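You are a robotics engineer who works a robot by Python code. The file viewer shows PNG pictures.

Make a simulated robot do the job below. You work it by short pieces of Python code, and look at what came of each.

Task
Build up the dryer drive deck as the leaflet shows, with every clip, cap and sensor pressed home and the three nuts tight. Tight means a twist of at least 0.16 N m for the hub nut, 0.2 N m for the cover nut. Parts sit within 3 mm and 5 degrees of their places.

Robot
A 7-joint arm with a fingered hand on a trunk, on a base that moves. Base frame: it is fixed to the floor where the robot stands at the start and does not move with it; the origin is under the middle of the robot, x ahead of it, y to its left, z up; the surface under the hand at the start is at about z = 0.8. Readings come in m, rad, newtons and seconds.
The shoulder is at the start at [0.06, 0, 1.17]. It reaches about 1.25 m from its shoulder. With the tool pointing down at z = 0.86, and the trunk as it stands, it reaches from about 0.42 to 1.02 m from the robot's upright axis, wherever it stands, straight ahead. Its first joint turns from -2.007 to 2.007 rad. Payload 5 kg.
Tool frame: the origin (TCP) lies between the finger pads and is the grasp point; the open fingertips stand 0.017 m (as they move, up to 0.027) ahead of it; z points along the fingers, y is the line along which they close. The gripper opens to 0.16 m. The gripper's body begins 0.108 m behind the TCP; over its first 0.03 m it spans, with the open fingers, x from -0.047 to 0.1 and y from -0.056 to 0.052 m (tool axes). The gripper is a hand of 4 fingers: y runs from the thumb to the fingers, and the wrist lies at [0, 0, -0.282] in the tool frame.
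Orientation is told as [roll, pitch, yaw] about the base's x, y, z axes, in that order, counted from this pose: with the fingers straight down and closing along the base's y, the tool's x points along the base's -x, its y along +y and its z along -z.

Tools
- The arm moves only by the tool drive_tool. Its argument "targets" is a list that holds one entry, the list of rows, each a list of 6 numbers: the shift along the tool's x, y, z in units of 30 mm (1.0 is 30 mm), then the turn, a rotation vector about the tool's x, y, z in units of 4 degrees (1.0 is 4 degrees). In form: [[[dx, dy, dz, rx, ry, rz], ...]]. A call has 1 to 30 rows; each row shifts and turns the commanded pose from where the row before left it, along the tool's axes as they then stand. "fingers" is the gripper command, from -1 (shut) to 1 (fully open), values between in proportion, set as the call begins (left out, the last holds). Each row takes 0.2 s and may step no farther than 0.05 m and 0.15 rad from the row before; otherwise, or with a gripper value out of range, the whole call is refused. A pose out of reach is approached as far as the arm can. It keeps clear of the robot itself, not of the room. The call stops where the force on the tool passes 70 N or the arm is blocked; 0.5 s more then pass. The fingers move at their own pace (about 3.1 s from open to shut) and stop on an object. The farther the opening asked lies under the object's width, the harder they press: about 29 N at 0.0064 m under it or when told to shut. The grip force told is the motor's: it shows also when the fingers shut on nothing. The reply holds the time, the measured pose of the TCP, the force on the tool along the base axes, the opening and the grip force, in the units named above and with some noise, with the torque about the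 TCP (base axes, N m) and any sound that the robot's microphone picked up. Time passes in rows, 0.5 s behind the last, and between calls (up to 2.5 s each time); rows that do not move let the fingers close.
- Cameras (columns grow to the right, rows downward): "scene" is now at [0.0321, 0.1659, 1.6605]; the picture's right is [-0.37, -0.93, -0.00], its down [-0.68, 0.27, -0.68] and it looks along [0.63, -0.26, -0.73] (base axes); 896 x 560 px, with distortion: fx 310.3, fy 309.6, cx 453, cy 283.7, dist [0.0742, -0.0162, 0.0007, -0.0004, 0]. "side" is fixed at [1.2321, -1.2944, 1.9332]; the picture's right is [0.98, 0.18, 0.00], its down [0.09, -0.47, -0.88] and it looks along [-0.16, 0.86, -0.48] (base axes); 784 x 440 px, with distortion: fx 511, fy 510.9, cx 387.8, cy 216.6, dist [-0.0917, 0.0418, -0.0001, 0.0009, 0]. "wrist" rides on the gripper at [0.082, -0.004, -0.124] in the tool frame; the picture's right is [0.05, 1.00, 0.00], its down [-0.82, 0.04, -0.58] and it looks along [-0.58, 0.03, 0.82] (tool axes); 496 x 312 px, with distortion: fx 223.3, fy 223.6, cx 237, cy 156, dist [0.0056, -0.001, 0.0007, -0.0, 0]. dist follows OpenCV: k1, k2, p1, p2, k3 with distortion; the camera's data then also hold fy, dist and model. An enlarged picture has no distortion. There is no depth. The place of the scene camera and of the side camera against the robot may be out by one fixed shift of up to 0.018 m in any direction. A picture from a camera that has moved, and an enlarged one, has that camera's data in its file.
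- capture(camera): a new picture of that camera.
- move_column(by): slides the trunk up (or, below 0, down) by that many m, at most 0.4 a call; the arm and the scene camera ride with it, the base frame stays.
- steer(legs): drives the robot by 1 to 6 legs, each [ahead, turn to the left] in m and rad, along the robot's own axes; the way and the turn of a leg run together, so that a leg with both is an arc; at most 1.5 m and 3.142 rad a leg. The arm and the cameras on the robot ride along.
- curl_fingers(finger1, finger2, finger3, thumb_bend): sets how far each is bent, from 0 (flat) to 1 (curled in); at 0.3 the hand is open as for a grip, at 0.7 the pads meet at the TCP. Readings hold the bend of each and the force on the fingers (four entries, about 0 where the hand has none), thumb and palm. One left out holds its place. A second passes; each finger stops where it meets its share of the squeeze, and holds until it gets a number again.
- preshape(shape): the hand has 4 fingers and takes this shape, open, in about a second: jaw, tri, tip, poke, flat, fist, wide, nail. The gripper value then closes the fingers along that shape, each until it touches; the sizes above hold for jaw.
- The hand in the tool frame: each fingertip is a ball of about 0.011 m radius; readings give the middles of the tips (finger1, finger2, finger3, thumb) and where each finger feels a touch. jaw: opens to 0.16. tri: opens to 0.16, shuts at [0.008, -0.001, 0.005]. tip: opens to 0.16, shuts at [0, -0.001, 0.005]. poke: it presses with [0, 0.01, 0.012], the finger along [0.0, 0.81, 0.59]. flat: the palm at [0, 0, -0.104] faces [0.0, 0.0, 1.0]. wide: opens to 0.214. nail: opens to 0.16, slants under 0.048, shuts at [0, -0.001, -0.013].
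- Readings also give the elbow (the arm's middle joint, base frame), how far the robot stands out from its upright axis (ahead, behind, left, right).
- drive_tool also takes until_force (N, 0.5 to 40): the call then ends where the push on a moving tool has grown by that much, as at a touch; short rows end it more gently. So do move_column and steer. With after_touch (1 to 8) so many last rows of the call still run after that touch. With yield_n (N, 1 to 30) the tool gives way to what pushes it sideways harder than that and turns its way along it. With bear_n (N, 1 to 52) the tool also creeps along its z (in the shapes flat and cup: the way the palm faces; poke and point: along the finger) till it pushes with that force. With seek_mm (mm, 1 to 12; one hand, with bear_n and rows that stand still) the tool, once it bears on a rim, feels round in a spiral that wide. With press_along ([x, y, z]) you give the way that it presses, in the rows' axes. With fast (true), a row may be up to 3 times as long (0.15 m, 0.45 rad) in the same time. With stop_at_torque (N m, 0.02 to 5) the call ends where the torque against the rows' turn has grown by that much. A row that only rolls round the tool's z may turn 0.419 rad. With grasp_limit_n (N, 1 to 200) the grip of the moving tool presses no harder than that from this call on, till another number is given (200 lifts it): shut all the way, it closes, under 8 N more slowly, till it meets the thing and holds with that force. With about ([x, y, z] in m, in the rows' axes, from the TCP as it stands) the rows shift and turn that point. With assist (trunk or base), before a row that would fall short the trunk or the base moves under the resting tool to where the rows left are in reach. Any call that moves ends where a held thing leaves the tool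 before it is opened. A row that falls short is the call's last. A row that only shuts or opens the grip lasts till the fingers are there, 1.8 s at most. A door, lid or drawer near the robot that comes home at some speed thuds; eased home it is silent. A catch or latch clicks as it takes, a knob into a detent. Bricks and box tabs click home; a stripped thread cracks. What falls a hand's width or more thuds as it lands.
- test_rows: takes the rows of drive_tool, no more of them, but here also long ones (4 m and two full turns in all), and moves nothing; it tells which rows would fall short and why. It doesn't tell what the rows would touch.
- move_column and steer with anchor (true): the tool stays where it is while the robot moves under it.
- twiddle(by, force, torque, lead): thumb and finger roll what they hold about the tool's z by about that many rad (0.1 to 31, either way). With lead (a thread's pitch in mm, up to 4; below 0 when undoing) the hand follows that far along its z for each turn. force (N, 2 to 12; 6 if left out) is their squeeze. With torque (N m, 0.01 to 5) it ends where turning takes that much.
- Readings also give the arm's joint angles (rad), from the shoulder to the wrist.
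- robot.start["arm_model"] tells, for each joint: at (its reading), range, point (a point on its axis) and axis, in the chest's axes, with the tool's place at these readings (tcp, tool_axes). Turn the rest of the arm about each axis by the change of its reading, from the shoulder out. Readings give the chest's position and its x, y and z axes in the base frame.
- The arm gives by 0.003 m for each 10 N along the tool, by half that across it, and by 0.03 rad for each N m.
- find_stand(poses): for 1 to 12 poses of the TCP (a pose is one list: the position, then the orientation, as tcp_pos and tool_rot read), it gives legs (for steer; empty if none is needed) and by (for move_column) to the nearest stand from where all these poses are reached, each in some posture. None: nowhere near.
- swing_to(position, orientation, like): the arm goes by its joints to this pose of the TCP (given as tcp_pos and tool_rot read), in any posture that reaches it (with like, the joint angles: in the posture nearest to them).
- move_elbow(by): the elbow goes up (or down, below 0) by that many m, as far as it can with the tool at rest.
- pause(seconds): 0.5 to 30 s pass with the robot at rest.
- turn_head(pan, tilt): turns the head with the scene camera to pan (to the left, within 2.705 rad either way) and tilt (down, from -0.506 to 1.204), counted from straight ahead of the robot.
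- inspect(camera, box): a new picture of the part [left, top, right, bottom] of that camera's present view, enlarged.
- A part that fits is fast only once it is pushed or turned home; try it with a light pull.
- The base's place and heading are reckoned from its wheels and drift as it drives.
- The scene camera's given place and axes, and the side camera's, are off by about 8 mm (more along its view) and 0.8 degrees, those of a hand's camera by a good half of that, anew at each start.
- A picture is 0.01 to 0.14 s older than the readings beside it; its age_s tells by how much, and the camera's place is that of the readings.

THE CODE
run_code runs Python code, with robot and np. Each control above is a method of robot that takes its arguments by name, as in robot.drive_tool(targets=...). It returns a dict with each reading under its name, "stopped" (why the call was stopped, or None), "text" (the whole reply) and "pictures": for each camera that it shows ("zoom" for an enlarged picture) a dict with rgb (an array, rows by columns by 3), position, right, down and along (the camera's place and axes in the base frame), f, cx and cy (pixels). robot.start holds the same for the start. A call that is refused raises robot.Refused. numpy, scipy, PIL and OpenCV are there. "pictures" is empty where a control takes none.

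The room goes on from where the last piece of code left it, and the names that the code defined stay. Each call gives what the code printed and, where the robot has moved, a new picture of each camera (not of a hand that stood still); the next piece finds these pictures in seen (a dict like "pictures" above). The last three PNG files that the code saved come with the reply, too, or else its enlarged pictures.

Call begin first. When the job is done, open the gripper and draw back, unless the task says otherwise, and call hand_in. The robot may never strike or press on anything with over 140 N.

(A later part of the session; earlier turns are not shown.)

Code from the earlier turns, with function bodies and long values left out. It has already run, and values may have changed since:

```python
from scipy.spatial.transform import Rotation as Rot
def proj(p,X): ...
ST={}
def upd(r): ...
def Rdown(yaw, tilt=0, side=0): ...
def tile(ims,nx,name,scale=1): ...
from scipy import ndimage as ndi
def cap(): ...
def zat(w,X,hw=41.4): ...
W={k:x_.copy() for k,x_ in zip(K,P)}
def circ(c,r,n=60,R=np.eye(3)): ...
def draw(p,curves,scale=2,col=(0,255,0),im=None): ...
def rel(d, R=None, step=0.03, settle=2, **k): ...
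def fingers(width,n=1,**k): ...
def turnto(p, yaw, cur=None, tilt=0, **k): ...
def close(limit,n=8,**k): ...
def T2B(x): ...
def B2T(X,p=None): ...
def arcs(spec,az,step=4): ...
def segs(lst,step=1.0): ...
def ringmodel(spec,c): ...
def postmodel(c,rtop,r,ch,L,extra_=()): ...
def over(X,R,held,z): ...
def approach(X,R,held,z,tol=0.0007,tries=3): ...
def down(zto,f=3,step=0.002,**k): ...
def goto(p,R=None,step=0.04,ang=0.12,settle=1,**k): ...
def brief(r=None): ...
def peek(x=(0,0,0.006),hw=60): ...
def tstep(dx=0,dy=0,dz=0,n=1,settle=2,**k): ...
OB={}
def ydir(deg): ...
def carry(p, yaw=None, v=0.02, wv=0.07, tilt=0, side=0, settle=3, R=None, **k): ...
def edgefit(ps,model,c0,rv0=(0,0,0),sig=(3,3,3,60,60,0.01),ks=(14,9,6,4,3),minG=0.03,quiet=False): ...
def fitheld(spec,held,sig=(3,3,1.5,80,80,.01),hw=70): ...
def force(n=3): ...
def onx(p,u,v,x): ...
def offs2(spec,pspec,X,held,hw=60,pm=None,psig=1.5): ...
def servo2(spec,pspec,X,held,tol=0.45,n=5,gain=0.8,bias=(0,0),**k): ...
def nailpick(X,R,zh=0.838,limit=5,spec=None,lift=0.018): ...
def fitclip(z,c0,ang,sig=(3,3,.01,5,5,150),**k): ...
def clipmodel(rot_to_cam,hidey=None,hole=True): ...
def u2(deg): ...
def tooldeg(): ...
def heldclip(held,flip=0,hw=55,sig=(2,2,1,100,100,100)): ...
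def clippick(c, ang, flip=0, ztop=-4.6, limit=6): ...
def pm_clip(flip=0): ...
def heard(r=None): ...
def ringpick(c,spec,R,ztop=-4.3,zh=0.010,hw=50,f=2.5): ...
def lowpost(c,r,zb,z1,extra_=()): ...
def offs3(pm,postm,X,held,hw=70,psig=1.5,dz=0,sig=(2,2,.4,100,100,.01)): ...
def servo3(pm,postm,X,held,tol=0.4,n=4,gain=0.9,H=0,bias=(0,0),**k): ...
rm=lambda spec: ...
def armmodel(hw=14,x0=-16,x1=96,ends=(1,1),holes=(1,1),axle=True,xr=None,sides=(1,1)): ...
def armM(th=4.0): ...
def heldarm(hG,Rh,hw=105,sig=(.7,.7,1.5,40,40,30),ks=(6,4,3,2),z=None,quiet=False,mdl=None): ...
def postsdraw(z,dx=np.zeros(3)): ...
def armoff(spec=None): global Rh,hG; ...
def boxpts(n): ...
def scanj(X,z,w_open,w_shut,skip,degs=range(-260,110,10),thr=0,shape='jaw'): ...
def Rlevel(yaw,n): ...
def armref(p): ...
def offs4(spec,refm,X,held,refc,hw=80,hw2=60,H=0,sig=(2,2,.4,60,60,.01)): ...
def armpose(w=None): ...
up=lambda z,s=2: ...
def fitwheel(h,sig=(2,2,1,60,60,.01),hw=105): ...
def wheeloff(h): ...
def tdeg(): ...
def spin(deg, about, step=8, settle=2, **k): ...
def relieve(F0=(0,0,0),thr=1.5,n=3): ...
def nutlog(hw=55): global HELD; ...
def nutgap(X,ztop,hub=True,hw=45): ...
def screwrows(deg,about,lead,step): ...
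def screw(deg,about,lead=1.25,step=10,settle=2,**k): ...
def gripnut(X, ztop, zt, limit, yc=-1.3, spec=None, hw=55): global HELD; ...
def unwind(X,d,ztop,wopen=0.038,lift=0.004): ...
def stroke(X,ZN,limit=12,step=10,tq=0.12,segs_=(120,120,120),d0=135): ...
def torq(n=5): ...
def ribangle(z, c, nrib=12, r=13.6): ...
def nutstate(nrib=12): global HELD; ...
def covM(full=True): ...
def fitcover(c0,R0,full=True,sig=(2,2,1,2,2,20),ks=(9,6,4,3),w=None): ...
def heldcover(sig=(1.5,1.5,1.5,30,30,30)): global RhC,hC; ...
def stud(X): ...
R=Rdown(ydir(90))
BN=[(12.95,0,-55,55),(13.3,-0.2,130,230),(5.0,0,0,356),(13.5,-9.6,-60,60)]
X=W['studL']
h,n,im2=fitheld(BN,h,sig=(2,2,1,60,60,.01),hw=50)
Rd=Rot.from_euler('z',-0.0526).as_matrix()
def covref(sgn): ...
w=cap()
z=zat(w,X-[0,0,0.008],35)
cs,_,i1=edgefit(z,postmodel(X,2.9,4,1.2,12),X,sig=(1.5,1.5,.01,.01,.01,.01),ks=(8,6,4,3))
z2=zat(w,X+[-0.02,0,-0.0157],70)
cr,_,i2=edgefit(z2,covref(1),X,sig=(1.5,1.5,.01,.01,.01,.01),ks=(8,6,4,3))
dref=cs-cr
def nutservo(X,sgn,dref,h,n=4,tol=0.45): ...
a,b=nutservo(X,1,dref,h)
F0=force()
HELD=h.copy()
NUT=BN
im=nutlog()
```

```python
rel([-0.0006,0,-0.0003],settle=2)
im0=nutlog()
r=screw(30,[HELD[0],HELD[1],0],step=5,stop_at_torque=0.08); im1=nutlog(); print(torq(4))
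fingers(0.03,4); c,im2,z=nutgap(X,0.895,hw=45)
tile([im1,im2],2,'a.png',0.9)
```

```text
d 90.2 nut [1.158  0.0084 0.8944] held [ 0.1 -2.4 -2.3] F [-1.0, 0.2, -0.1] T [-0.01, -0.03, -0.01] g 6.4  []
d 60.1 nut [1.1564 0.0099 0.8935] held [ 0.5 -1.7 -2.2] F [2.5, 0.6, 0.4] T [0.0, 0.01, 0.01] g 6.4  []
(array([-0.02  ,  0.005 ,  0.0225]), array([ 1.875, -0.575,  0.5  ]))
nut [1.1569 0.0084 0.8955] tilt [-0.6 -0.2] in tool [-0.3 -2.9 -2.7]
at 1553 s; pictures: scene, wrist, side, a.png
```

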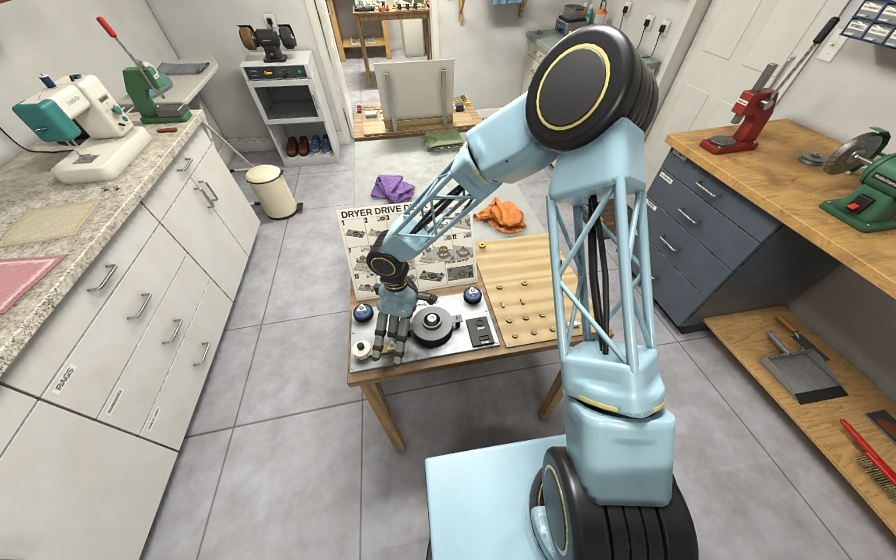

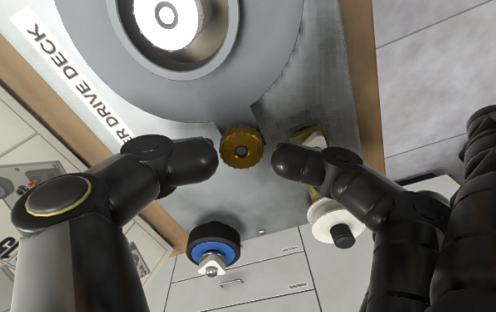

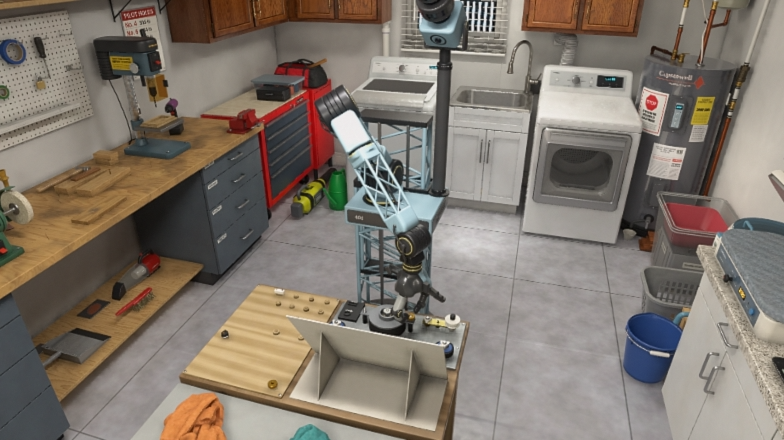

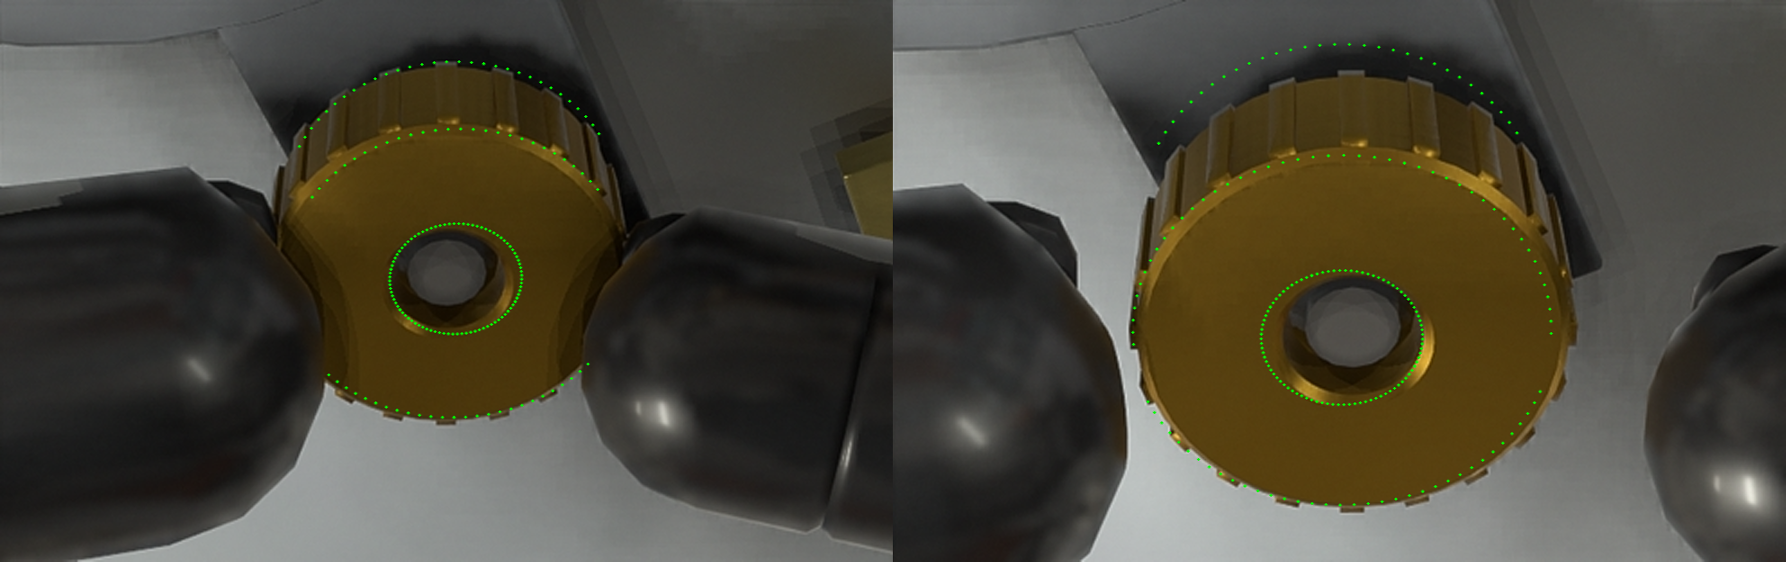

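```python
BN2=[(12.95,0,-80,80),(13.3,-0.2,110,250),(4.9,0,100,260),(13.5,-9.6,-60,60)]
def nuth(X,ztop,hw=42):
    z=zat(cap(),np.array([X[0],X[1],ztop-0.004]),hw); c0=np.array([X[0],X[1],ztop])
    c,Rp,ims=edgefit(z,ringmodel(BN2,c0),c0,sig=(1.5,1.5,1.0,10,10,.01),ks=(20,14,9,6,4,3),quiet=True)
    best=None
    I=ndi.gaussian_filter(np.sqrt(z['rgb'].astype(np.float32)+8),(0.8,0.8,0)); zz=dict(z); zz['rgb']=I
    t=np.linspace(0,2*np.pi,48,endpoint=False); U=np.stack([np.cos(t),np.sin(t),0*t],1)
    def smp(P):
        uv=proj(z,P); return np.stack([ndi.map_coordinates(I[...,k],[uv[:,1],uv[:,0]],order=1) for k in range(3)],-1)
    ds=np.arange(-4,6,0.05); sc=[np.sqrt(np.linalg.norm(smp(c+[0,0,d*1e-3]+U*0.00272)-smp(c+[0,0,d*1e-3]+U*0.00308),axis=1)).mean() for d in ds]
    d=ds[int(np.argmax(sc))]; im=draw(z,[circ(c+[0,0,d*1e-3],0.0029)],im=ims[0],col=(255,0,0))
    print('nut',np.round(c,4),'stud over nut %.2f mm'%d,'rib %.1f'%ribangle(z,c,20),'tilt',np.round(np.degrees(Rp[:2,2]),1),'in tool',np.round(B2T(c,z)*1e3,1)); return c,d,im
unwind(X,87,0.895,wopen=0.03,lift=0.002)
c,d,im0=nuth(X,0.895)
hh=np.array([0,-0.002,-0.0040]); goto(over(c,ST['R'],hh,c[2]+hh[2]),step=0.003,settle=3)
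c,d,im0=nuth(X,0.895)
r=upd(robot.twiddle(by=1.5,force=6,lead=1.25,torque=0.06)); print(r['text'][:1500])
c,d,im1=nuth(X,0.895); tile([im0,im1],2,'a.png',0.9)
```

```text
nut [1.155  0.0081 0.8958] stud over nut -0.65 mm rib 8.9 tilt [-0.5 -0.1] in tool [ 1.  -0.8 -1.8]
nut [1.1557 0.0089 0.8955] stud over nut -0.90 mm rib 7.9 tilt [-0.5 -0.4] in tool [-0.7 -3.  -3.7]
time_s: 1564.6
tcp_pos: [1.1579, 0.0119, 0.8934]
tool_rot: [0.002, 0.002, -1.549]
ft_force: [-0.6, 0.4, -0.3]
mean force: [0.62, 0.04, -0.28]
ft_torque: [-0.02, -0.01, 0.02]
width: 0.0254
grasp_force: 0.1
shape: nail
bend: [0.02, 0.69, 0.01, 0.54]
finger forces: [0.1, 0.0, 0.0, 0.0, 0.0, 0.0]
fingertips: [[0.0292, 0.1241, -0.0152], [0.0003, 0.0243, -0.0116], [-0.0297, 0.1242, -0.0148], [0.001, -0.0249, -0.0139]]
joint angles: [-0.091, 0.609, 0.487, 2.068, -0.504, 0.581, -0.752]
elbow: [0.9578, 0.2137, 1.5372]
trunk travel left (down, up): [-0.505, 0.485]
robot x, y, heading: [0.9405, 0.5923, -1.661]
stands out: [0.627, 0.31, 0.409, 0.35]
chest position: [0.9427, 0.5906, 1.15]
chest axes: [[-0.0888, -0.9961, -0.0001], [0.9961, -0.0888, -0.0002], [0.0002, -0.0001, 1.0]]
head pan, tilt: [-0.15, 0.848]
fingers rolled: 1.501
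strokes: 2
nut [1.1566 0.0098 0.8957] stud over nut -1.45 mm rib 13.9 tilt [-0. -0.] in tool [-1.6 -1.4 -2.5]
at 1565 s; pictures: scene, wrist, side, a.png
```

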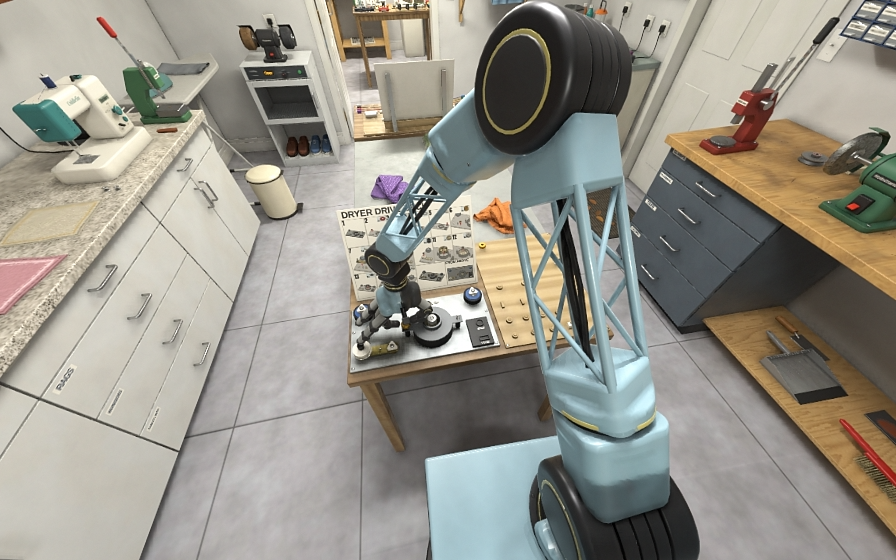

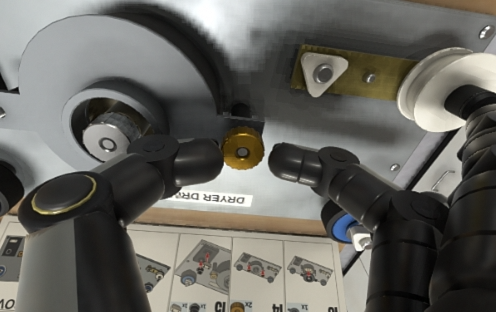

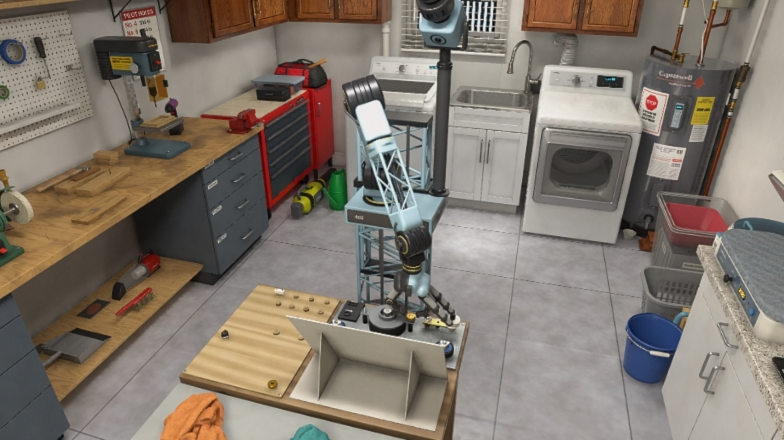

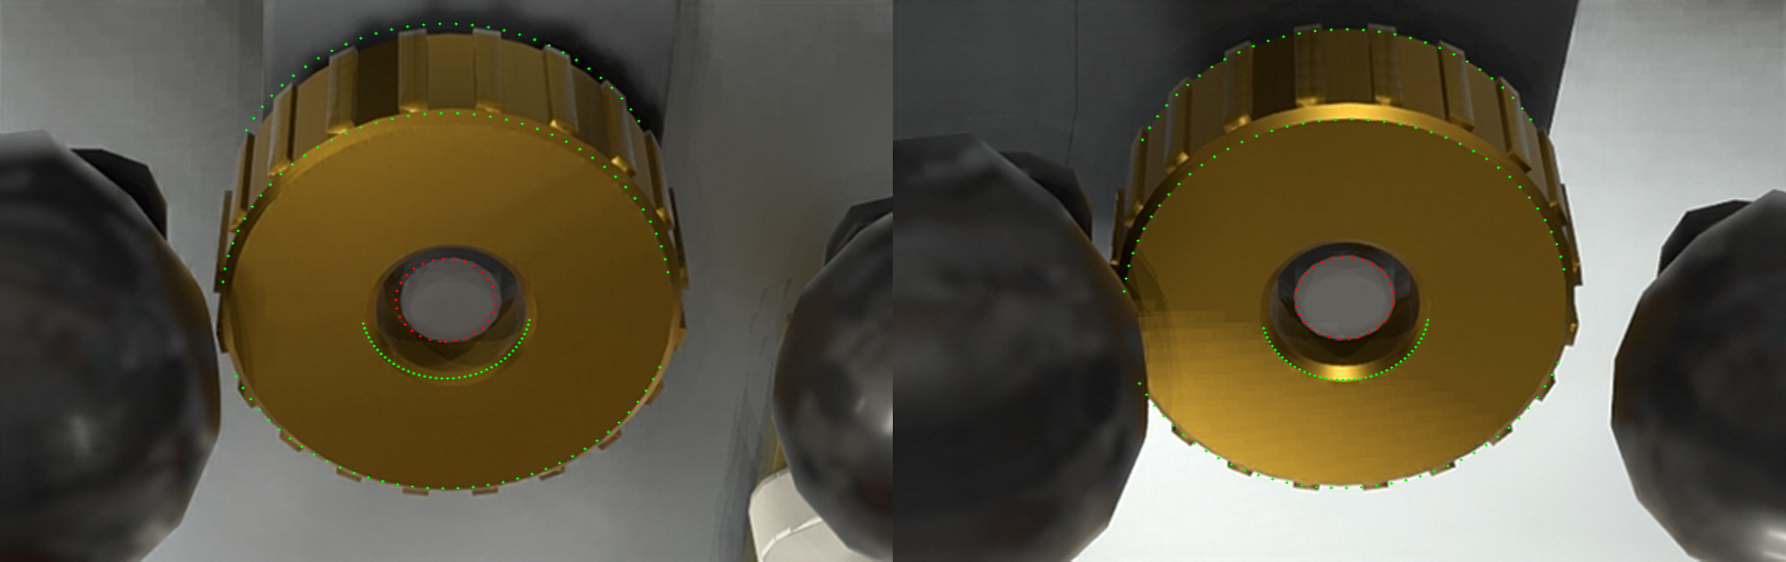

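```python
ST['yaw']=ydir(1.3); ST['yaw']=ydir(tdeg()); print(tdeg())
fingers(0.034,3); goto(ST['p']+[0,0,0.035],step=0.005,settle=2); brief()
```

```text
1.2486083509646164
t 1567.9 p [1.1579 0.0096 0.9285] rot [-0.001  0.001 -1.546] F [-0.7 -0.2  0.2] T [ 0.03 -0.04  0.  ] w 0.0326 g 0.1 stop 
at 1568 s; pictures: scene, wrist, side
```

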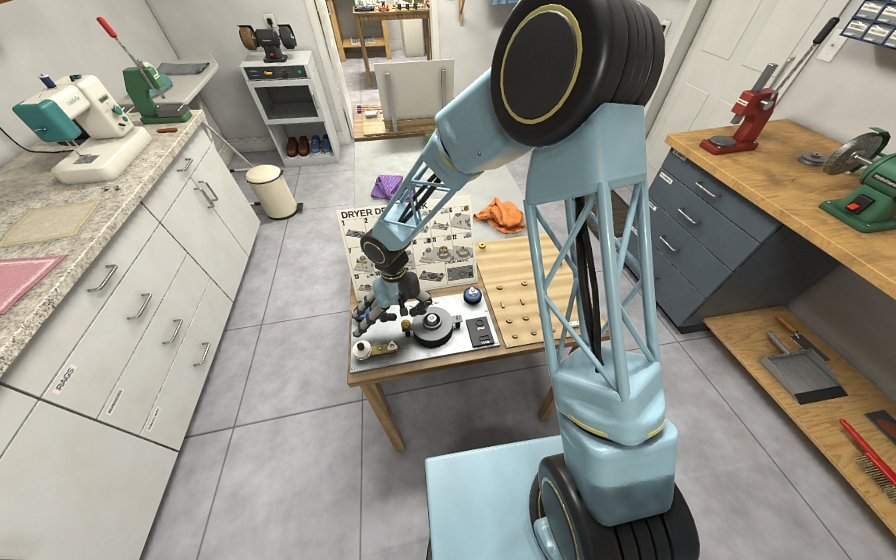

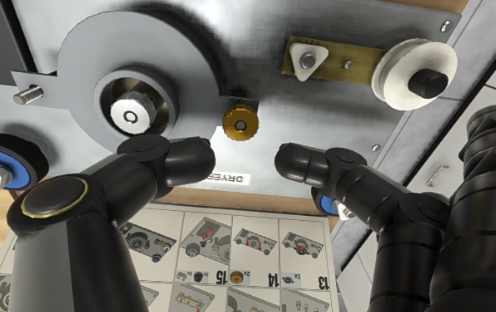

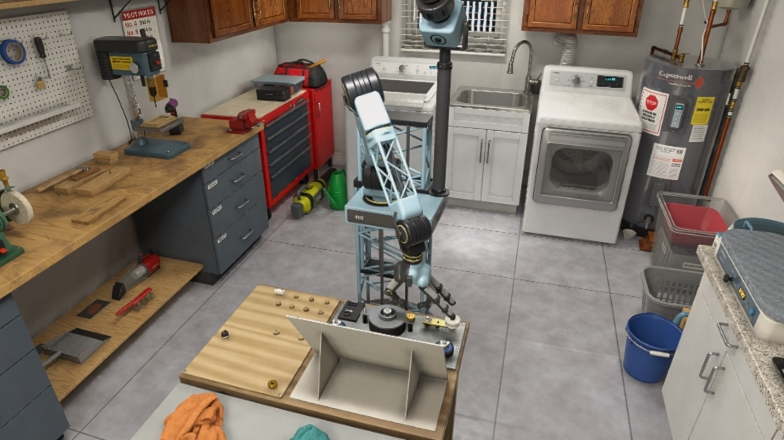

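```python
carry([1.19,0.03,0.945],ydir(87),v=0.02,wv=0.12); fingers(0.10,3)
carry([1.25,0.049,0.935],v=0.02)
e,im=armpose(); z=zat(cap(),np.array([1.275,0.047,0.87]),50)
tile([im,up(z)],2,'a.png',0.9)
```

```text
bearing -3.08 bias [-0.4 -0.4] axle y - pad y -0.44 hole y -0.28
at 1576 s; pictures: scene, wrist, side, a.png
```

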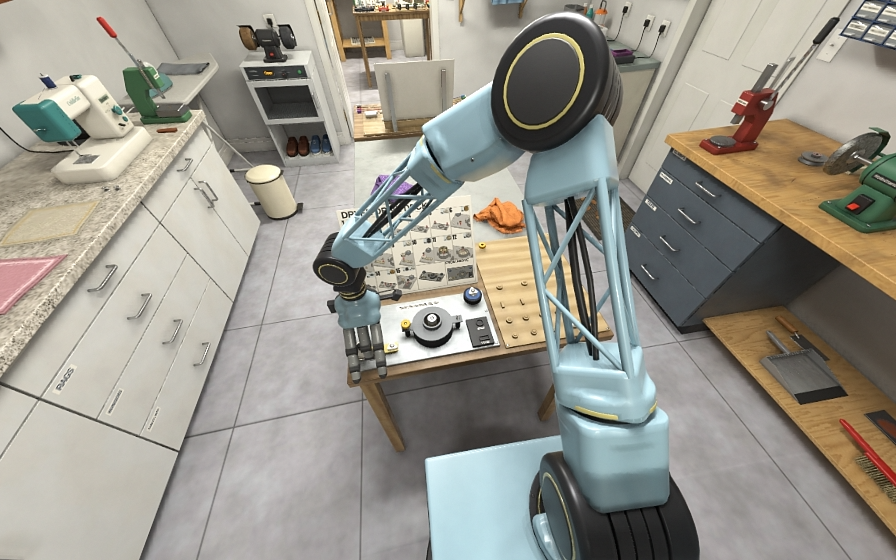

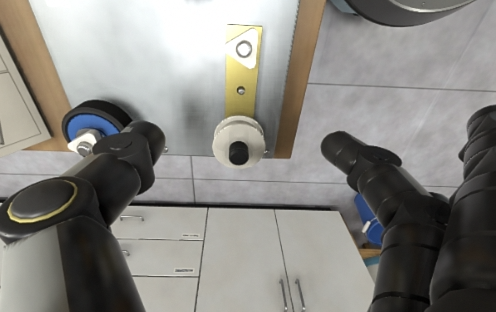

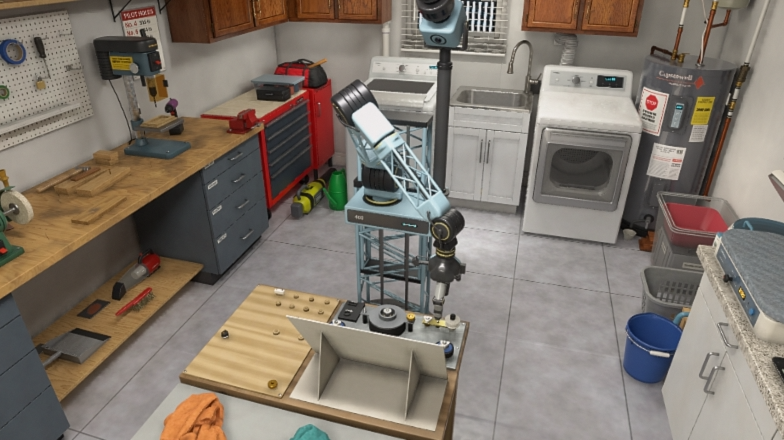

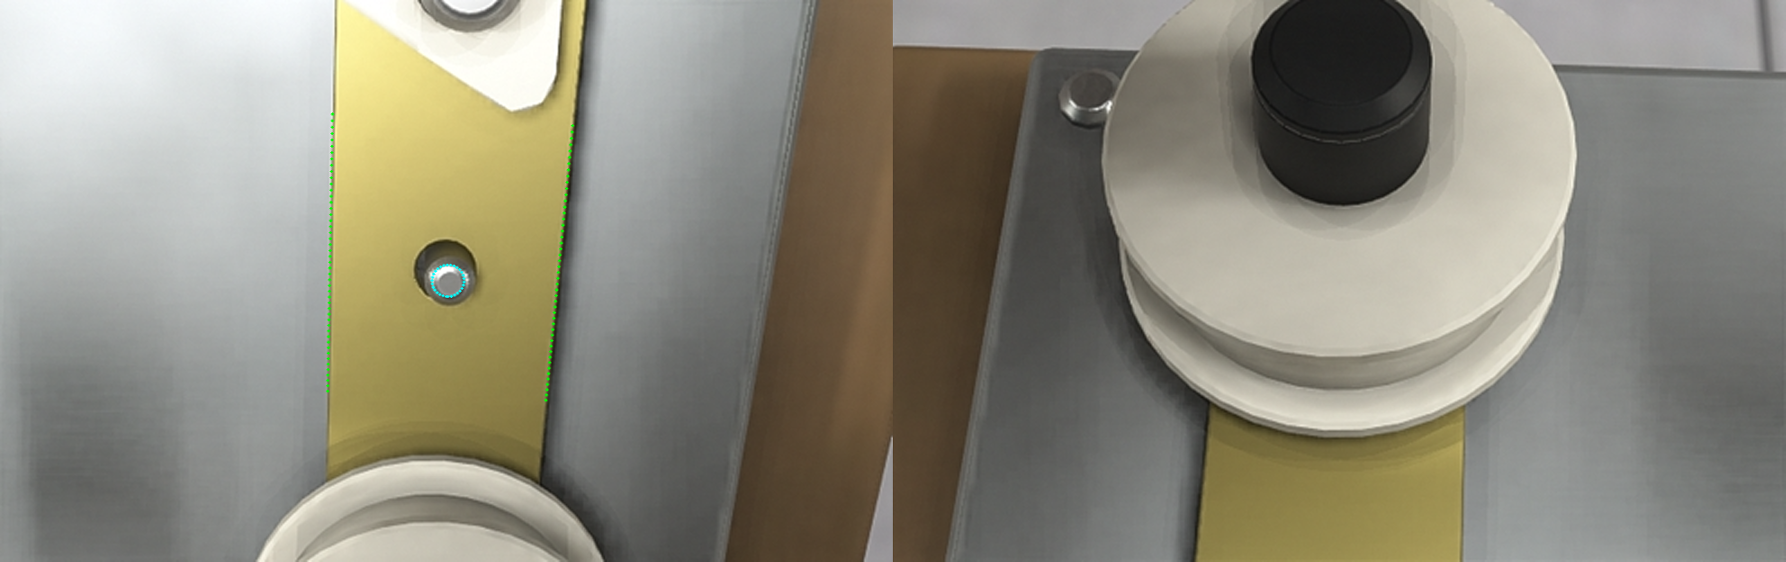

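```python
fingers(0.032,3)
def nstroke(X,ZN,d0,d1,limit=6,wopen=0.031,zt=-4.3,yc=-2.0,tq=0.07,step=9,lift=0.001):
    global HELD
    fingers(wopen,3)
    R=Rdown(ydir(d0)); hh=np.array([0,yc*1e-3,zt*1e-3]); p=over(X,R,hh,ZN+zt*1e-3+lift)
    r=turnto(p,ydir(d0))
    if r['stopped']: raise Exception('stop')
    for i in range(3):
        z=peek(B2T(np.array([X[0],X[1],ZN])),45); c0=np.array([X[0],X[1],ZN])
        c,Rp,ims=edgefit(z,ringmodel(BN2,c0),c0,sig=(1.5,1.5,.8,5,5,.01),ks=(20,14,9,6,4,3),quiet=True); HELD=B2T(c,z); e=(HELD-hh)*1e3
        if abs(e[0])<0.7 and abs(e[1])<0.9 and abs(e[2])<0.9: break
        if i<2: tstep(*(e*0.8),settle=2)
    h0=HELD.copy(); rb0=ribangle(z,c,20); da=tdeg()
    close(limit,6); relieve(thr=2.0,n=2)
    r=screw(d0-d1,[HELD[0],HELD[1],0],step=step,stop_at_torque=tq); st=r['stopped']; hd=heard()
    T,F=torq(3)
    z=peek(HELD,45); c0=z['tcp']+z['Rt']@HELD
    c2,Rp,ims=edgefit(z,ringmodel(BN,c0),c0,sig=(1.5,1.5,.8,5,5,.01),ks=(14,9,6,4,3),quiet=True); rb1=ribangle(z,c2,20); db=tdeg()
    slip=((rb1-rb0)+(da-db)+9)%18-9
    print('z %.4f held'%c[2],np.round(h0*1e3,1),'turn %.0f slip %.1f'%(da-db,slip),'Tz %.3f'%T[2],'F',np.round(F,1),'g',ST['r']['grasp_force'],(st or '')[:60],hd)
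    return c[2],st,T[2],slip,ims[0]
carry(over(X,Rdown(ydir(100)),np.array([0,-0.002,0]),0.915),ydir(100),v=0.025)
goto([ST['p'][0],ST['p'][1],0.895],step=0.004,settle=1,until_force=4); brief()
ZN=0.8955; tot=116
for k in range(4):
    zc,st,Tz,slip,im=nstroke(X,ZN,113,47); ZN=0.5*(ZN+zc)-0.0002; tot+=66
    if st or Tz>0.07: break
fingers(0.031,3); c,d,im1=nuth(X,ZN); tile([im,im1],2,'a.png',0.9)
```

```text
t 1582.0 p [1.1568 0.011  0.8973] rot [-0.005 -0.006  0.175] F [ 0.8 -1.1 -0.2] T [ 0.01 -0.02  0.03] w 0.0331 g 0.1 stop 
code177:9: RuntimeWarning: Mean of empty slice
  I=np.nanmean(np.nanmean(sample(z,P),-1),0); g=np.abs(np.gradient(ndi.gaussian_filter1d(I,1))); g=np.sqrt(g)
z 0.8943 held [-0.5 -1.8 -4.6] turn 66 slip 4.7 Tz 0.010 F [-0.3  0.2  1.3] g 5.1  []
z 0.8944 held [ 0.2 -1.8 -4. ] turn 66 slip 1.1 Tz -0.013 F [ 0.5 -1.2  0.9] g 6.8  []
z 0.8939 held [ 0.1 -1.9 -5.3] turn 66 slip 1.3 Tz 0.020 F [ 2.8 -0.7  3.1] g 5.6  []
z 0.8935 held [ 0.2 -2.  -3.8] turn 66 slip 1.4 Tz 0.020 F [ 3.4 -1.4 -0.1] g 6.5  []
nut [1.1563 0.0087 0.8934] stud over nut 0.55 mm rib 7.5 tilt [-0.2  0.2] in tool [-0.4 -2.5 -4. ]
at 1629 s; pictures: scene, wrist, side, a.png
```

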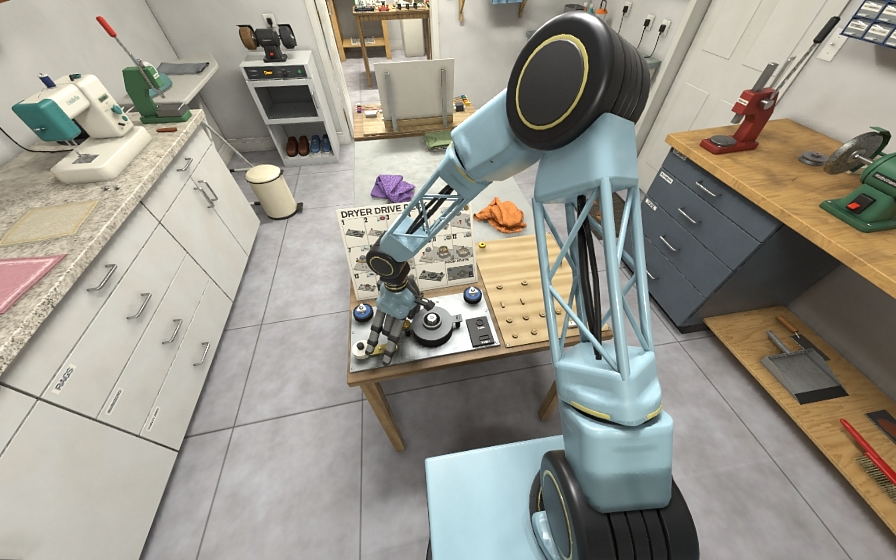

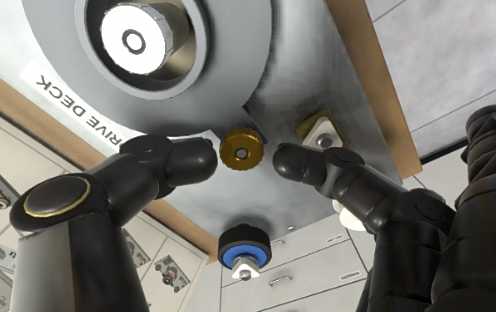

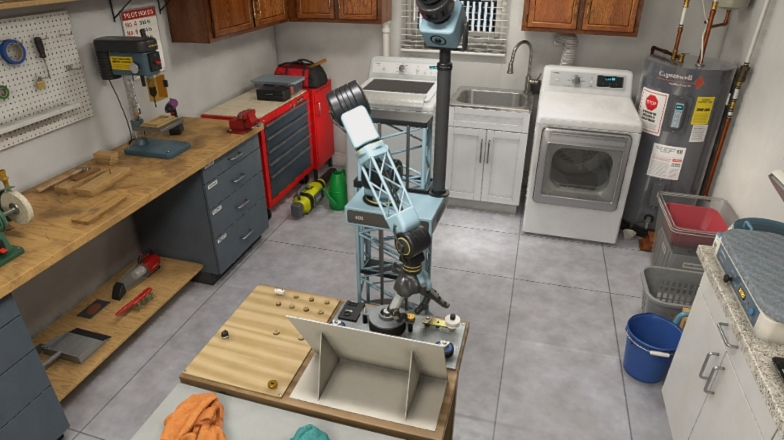

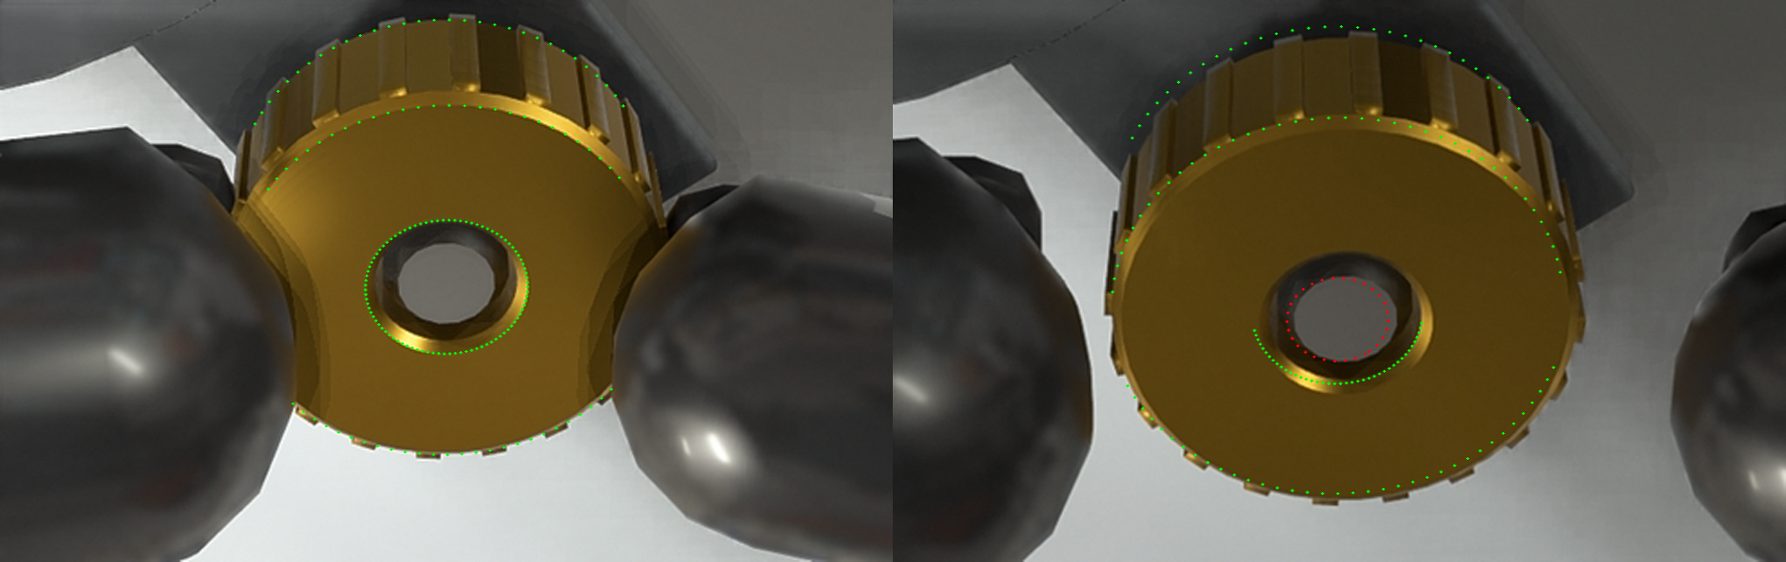

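```python
import warnings; warnings.filterwarnings('ignore')
BN2=[(12.85,0,-80,80),(13.6,-0.75,-60,60),(13.3,-0.2,110,250),(4.9,0,0,356),(13.6,-9.6,-60,60)]
ZN=0.8938
for k in range(6):
    zc,st,Tz,slip,im=nstroke(X,ZN,113,48); ZN=0.5*(ZN+zc)-0.0002; tot+=65
    if st or Tz>0.06 or abs(slip)>5: break
fingers(0.031,3); c,d,im1=nuth(X,ZN); tile([im,im1],2,'a.png',0.9); print(tot)
```

```text
z 0.8931 held [ 0.6 -2.1 -5. ] turn 65 slip 6.6 Tz 0.020 F [-0.5  0.4  0.6] g 6.0  []
nut [1.1566 0.0078 0.8939] stud over nut -0.30 mm rib 5.4 tilt [-0.4  0.2] in tool [ 0.5 -2.2 -4.8]
445
at 1641 s; pictures: scene, wrist, side, a.png
```

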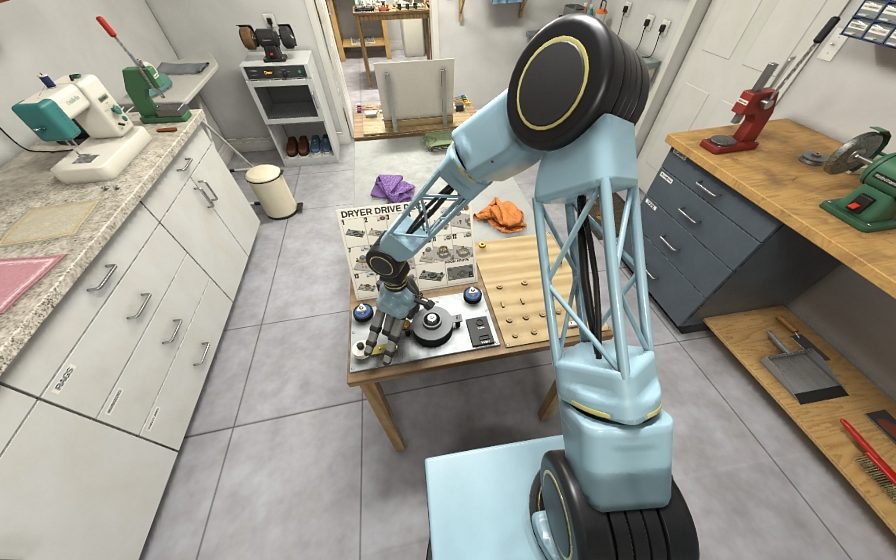

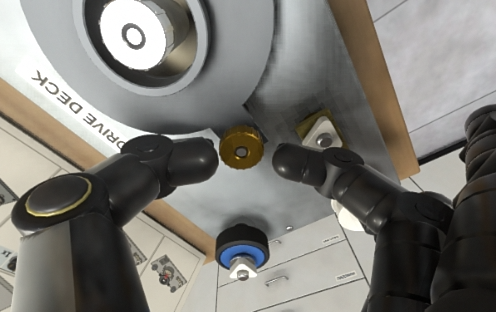

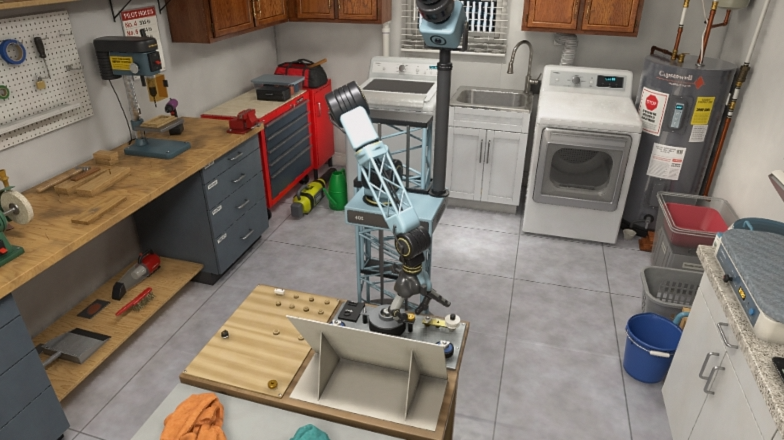

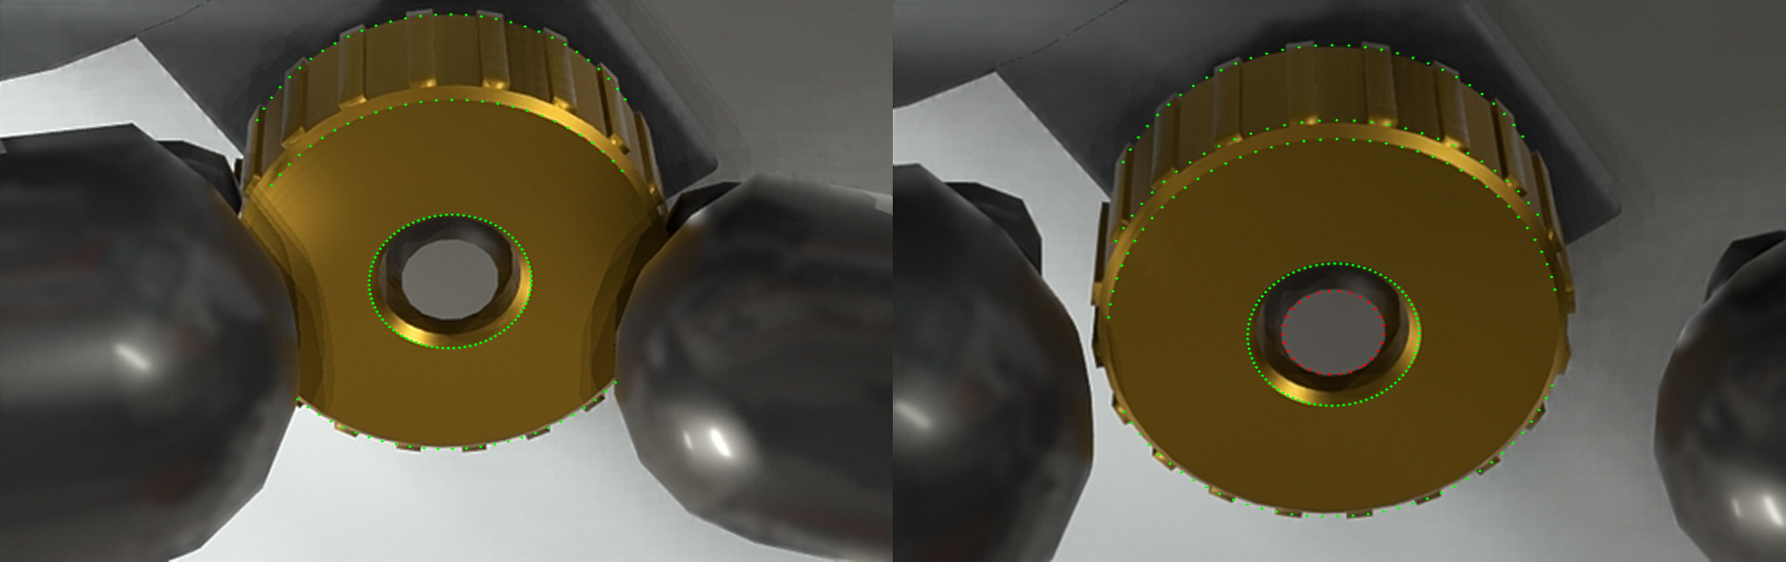

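```python
for k in range(5):
    zc,st,Tz,slip,im=nstroke(X,ZN,113,48); ZN=0.5*(ZN+zc)-0.0002; tot+=65
    fingers(0.031,3); c,d,im1=nuth(X,ZN)
    if st or Tz>0.06: break
tile([im,im1],2,'a.png',0.9); print(tot)
```

```text
z 0.8926 held [-0.4 -1.8 -4.4] turn 65 slip 4.1 Tz -0.020 F [0.  0.5 0.5] g 5.8  []
nut [1.1564 0.0087 0.8936] stud over nut 0.05 mm rib 15.0 tilt [-0.3  0.1] in tool [-0.4 -2.1 -4.2]
z 0.8925 held [ 0.7 -1.8 -4.6] turn 65 slip 3.9 Tz 0.007 F [ 2.5 -0.6  0.1] g 5.6  []
nut [1.1558 0.0083 0.8933] stud over nut 0.15 mm rib 9.6 tilt [-0.4  0.2] in tool [ 0.3 -2.  -5.5]
z 0.8924 held [-0.  -1.8 -3.4] turn 65 slip 5.2 Tz 0.023 F [ 1.2 -2.6  0.8] g 6.0  []
nut [1.1563 0.0075 0.8932] stud over nut 0.60 mm rib 4.4 tilt [-0.2  0.2] in tool [-1.1 -2.9 -3.2]
z 0.8920 held [ 0.7 -1.3 -3.9] turn 65 slip 4.6 Tz 0.030 F [ 2.5 -0.8 -0.1] g 6.2  []
nut [1.1567 0.008  0.8928] stud over nut 0.70 mm rib 15.1 tilt [-0.3  0. ] in tool [-0.  -1.7 -4.1]
z 0.8917 held [ 0.2 -2.6 -4.2] turn 65 slip 3.0 Tz 0.000 F [1.6 2.3 0.2] g 6.2  []
nut [1.1567 0.0088 0.8921] stud over nut 1.00 mm rib 9.1 tilt [-0.2  0.1] in tool [ 0.6 -2.2 -3.9]
770
at 1703 s; pictures: scene, wrist, side, a.png
```

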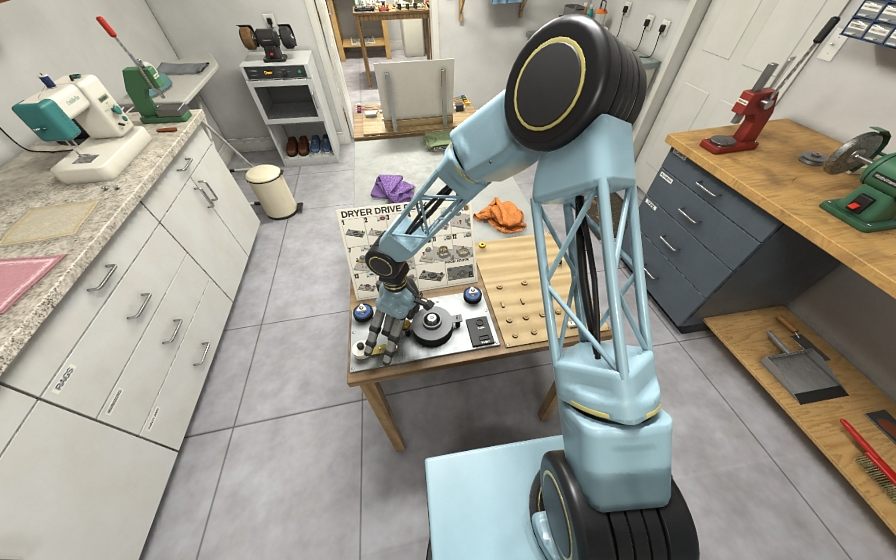

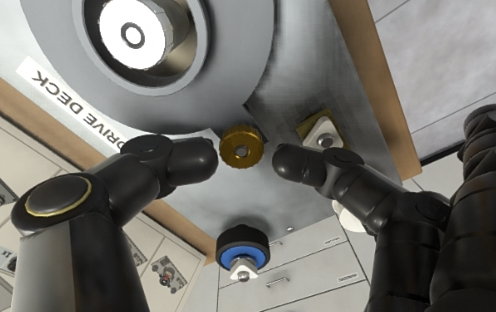

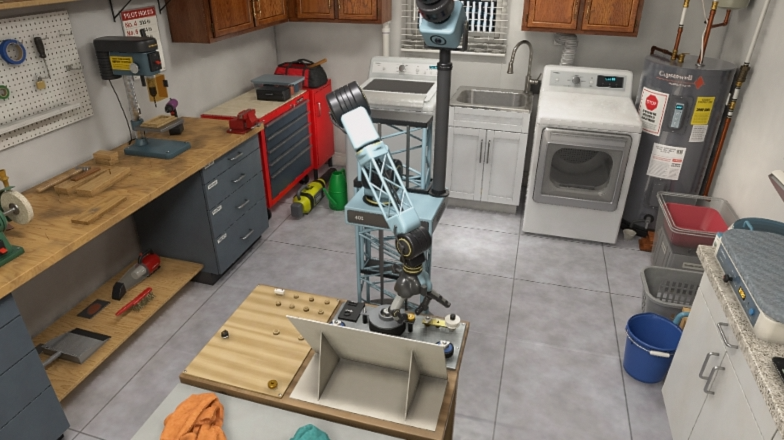

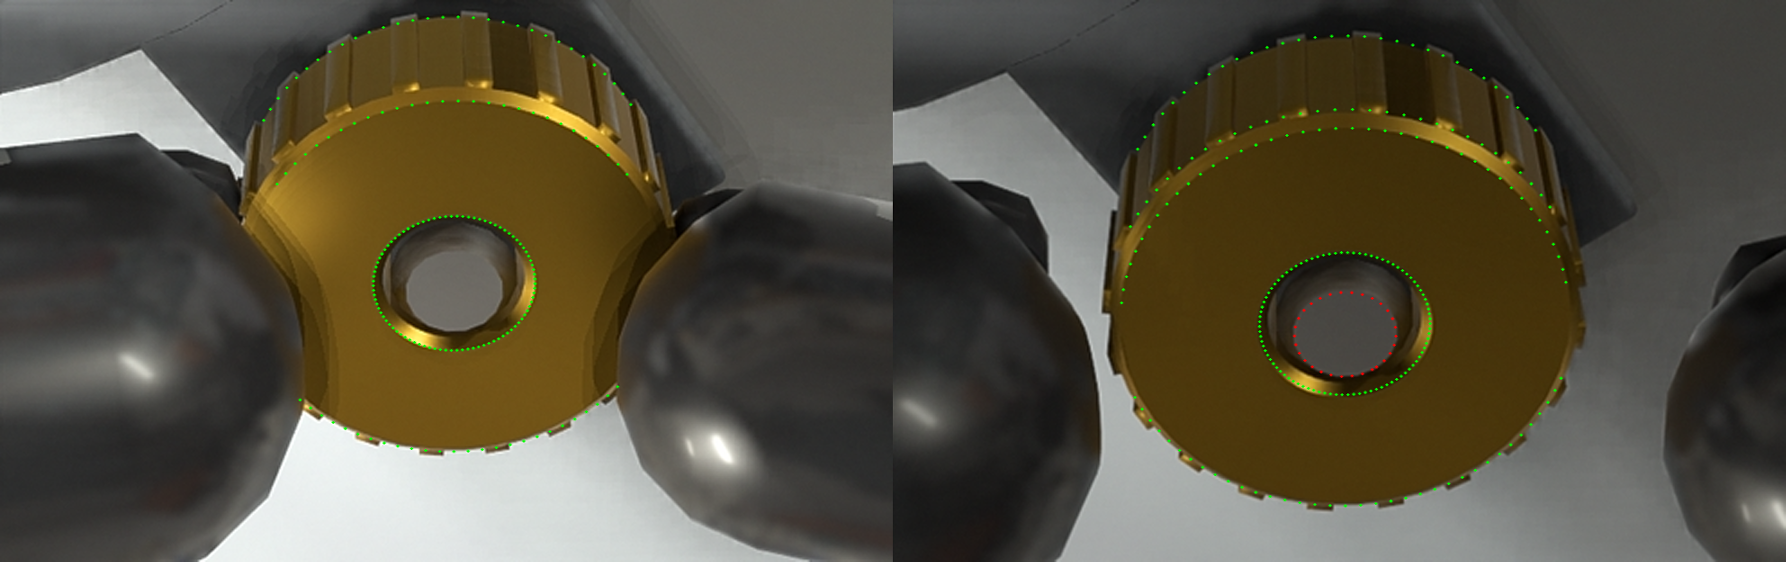

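```python
for k in range(6):
    zc,st,Tz,slip,im=nstroke(X,ZN,112,49); ZN=0.5*(ZN+zc)-0.0001; tot+=63
    fingers(0.031,3); c,d,im1=nuth(X,ZN)
    if st or Tz>0.06: break
tile([im,im1],2,'a.png',0.9); print(tot)
```

```text
z 0.8917 held [ 0.1 -2.3 -4.1] turn 63 slip 4.4 Tz -0.010 F [ 0.3 -0.7  1.1] g 6.3  []
nut [1.1566 0.009  0.8924] stud over nut 1.15 mm rib 6.0 tilt [-0.3  0.2] in tool [ 0.4 -2.4 -4.7]
z 0.8912 held [-0.3 -2.2 -5. ] turn 63 slip 2.8 Tz 0.007 F [-0.7  0.   2.8] g 6.1  []
nut [1.1566 0.0082 0.8924] stud over nut 1.40 mm rib 15.3 tilt [-0.3  0.2] in tool [-0.4 -2.7 -5.5]
z 0.8919 held [ 0.1 -1.7 -3.7] turn 63 slip 2.0 Tz -0.007 F [ 2.5 -1.3  0.6] g 5.8  []
nut [1.1564 0.008  0.8921] stud over nut 1.45 mm rib 10.8 tilt [-0.4  0.3] in tool [-0.4 -2.  -5. ]
z 0.8910 held [ 0.2 -1.5 -4.7] turn 63 slip 2.6 Tz 0.010 F [ 2.6 -0.8  0.9] g 6.1  []
nut [1.1565 0.0086 0.8917] stud over nut 1.65 mm rib 5.5 tilt [-0.4  0.1] in tool [-0.6 -1.9 -4.9]
z 0.8907 held [ 0.2 -2.2 -4.7] turn 63 slip 3.0 Tz 0.013 F [0.3 2.3 0.2] g 6.2  []
nut [1.1567 0.0088 0.8912] stud over nut 2.10 mm rib 14.7 tilt [-0.1  0.2] in tool [ 0.2 -1.8 -3.8]
z 0.8909 held [ 0.1 -2.3 -3.5] turn 63 slip 1.4 Tz -0.027 F [ 0.9 -0.4  0.5] g 5.5  []
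nut [1.1575 0.0083 0.891 ] stud over nut 2.35 mm rib 9.3 tilt [-0.1  0.2] in tool [-0.1 -2.9 -3.5]
1148
at 1776 s; pictures: scene, wrist, side, a.png
```

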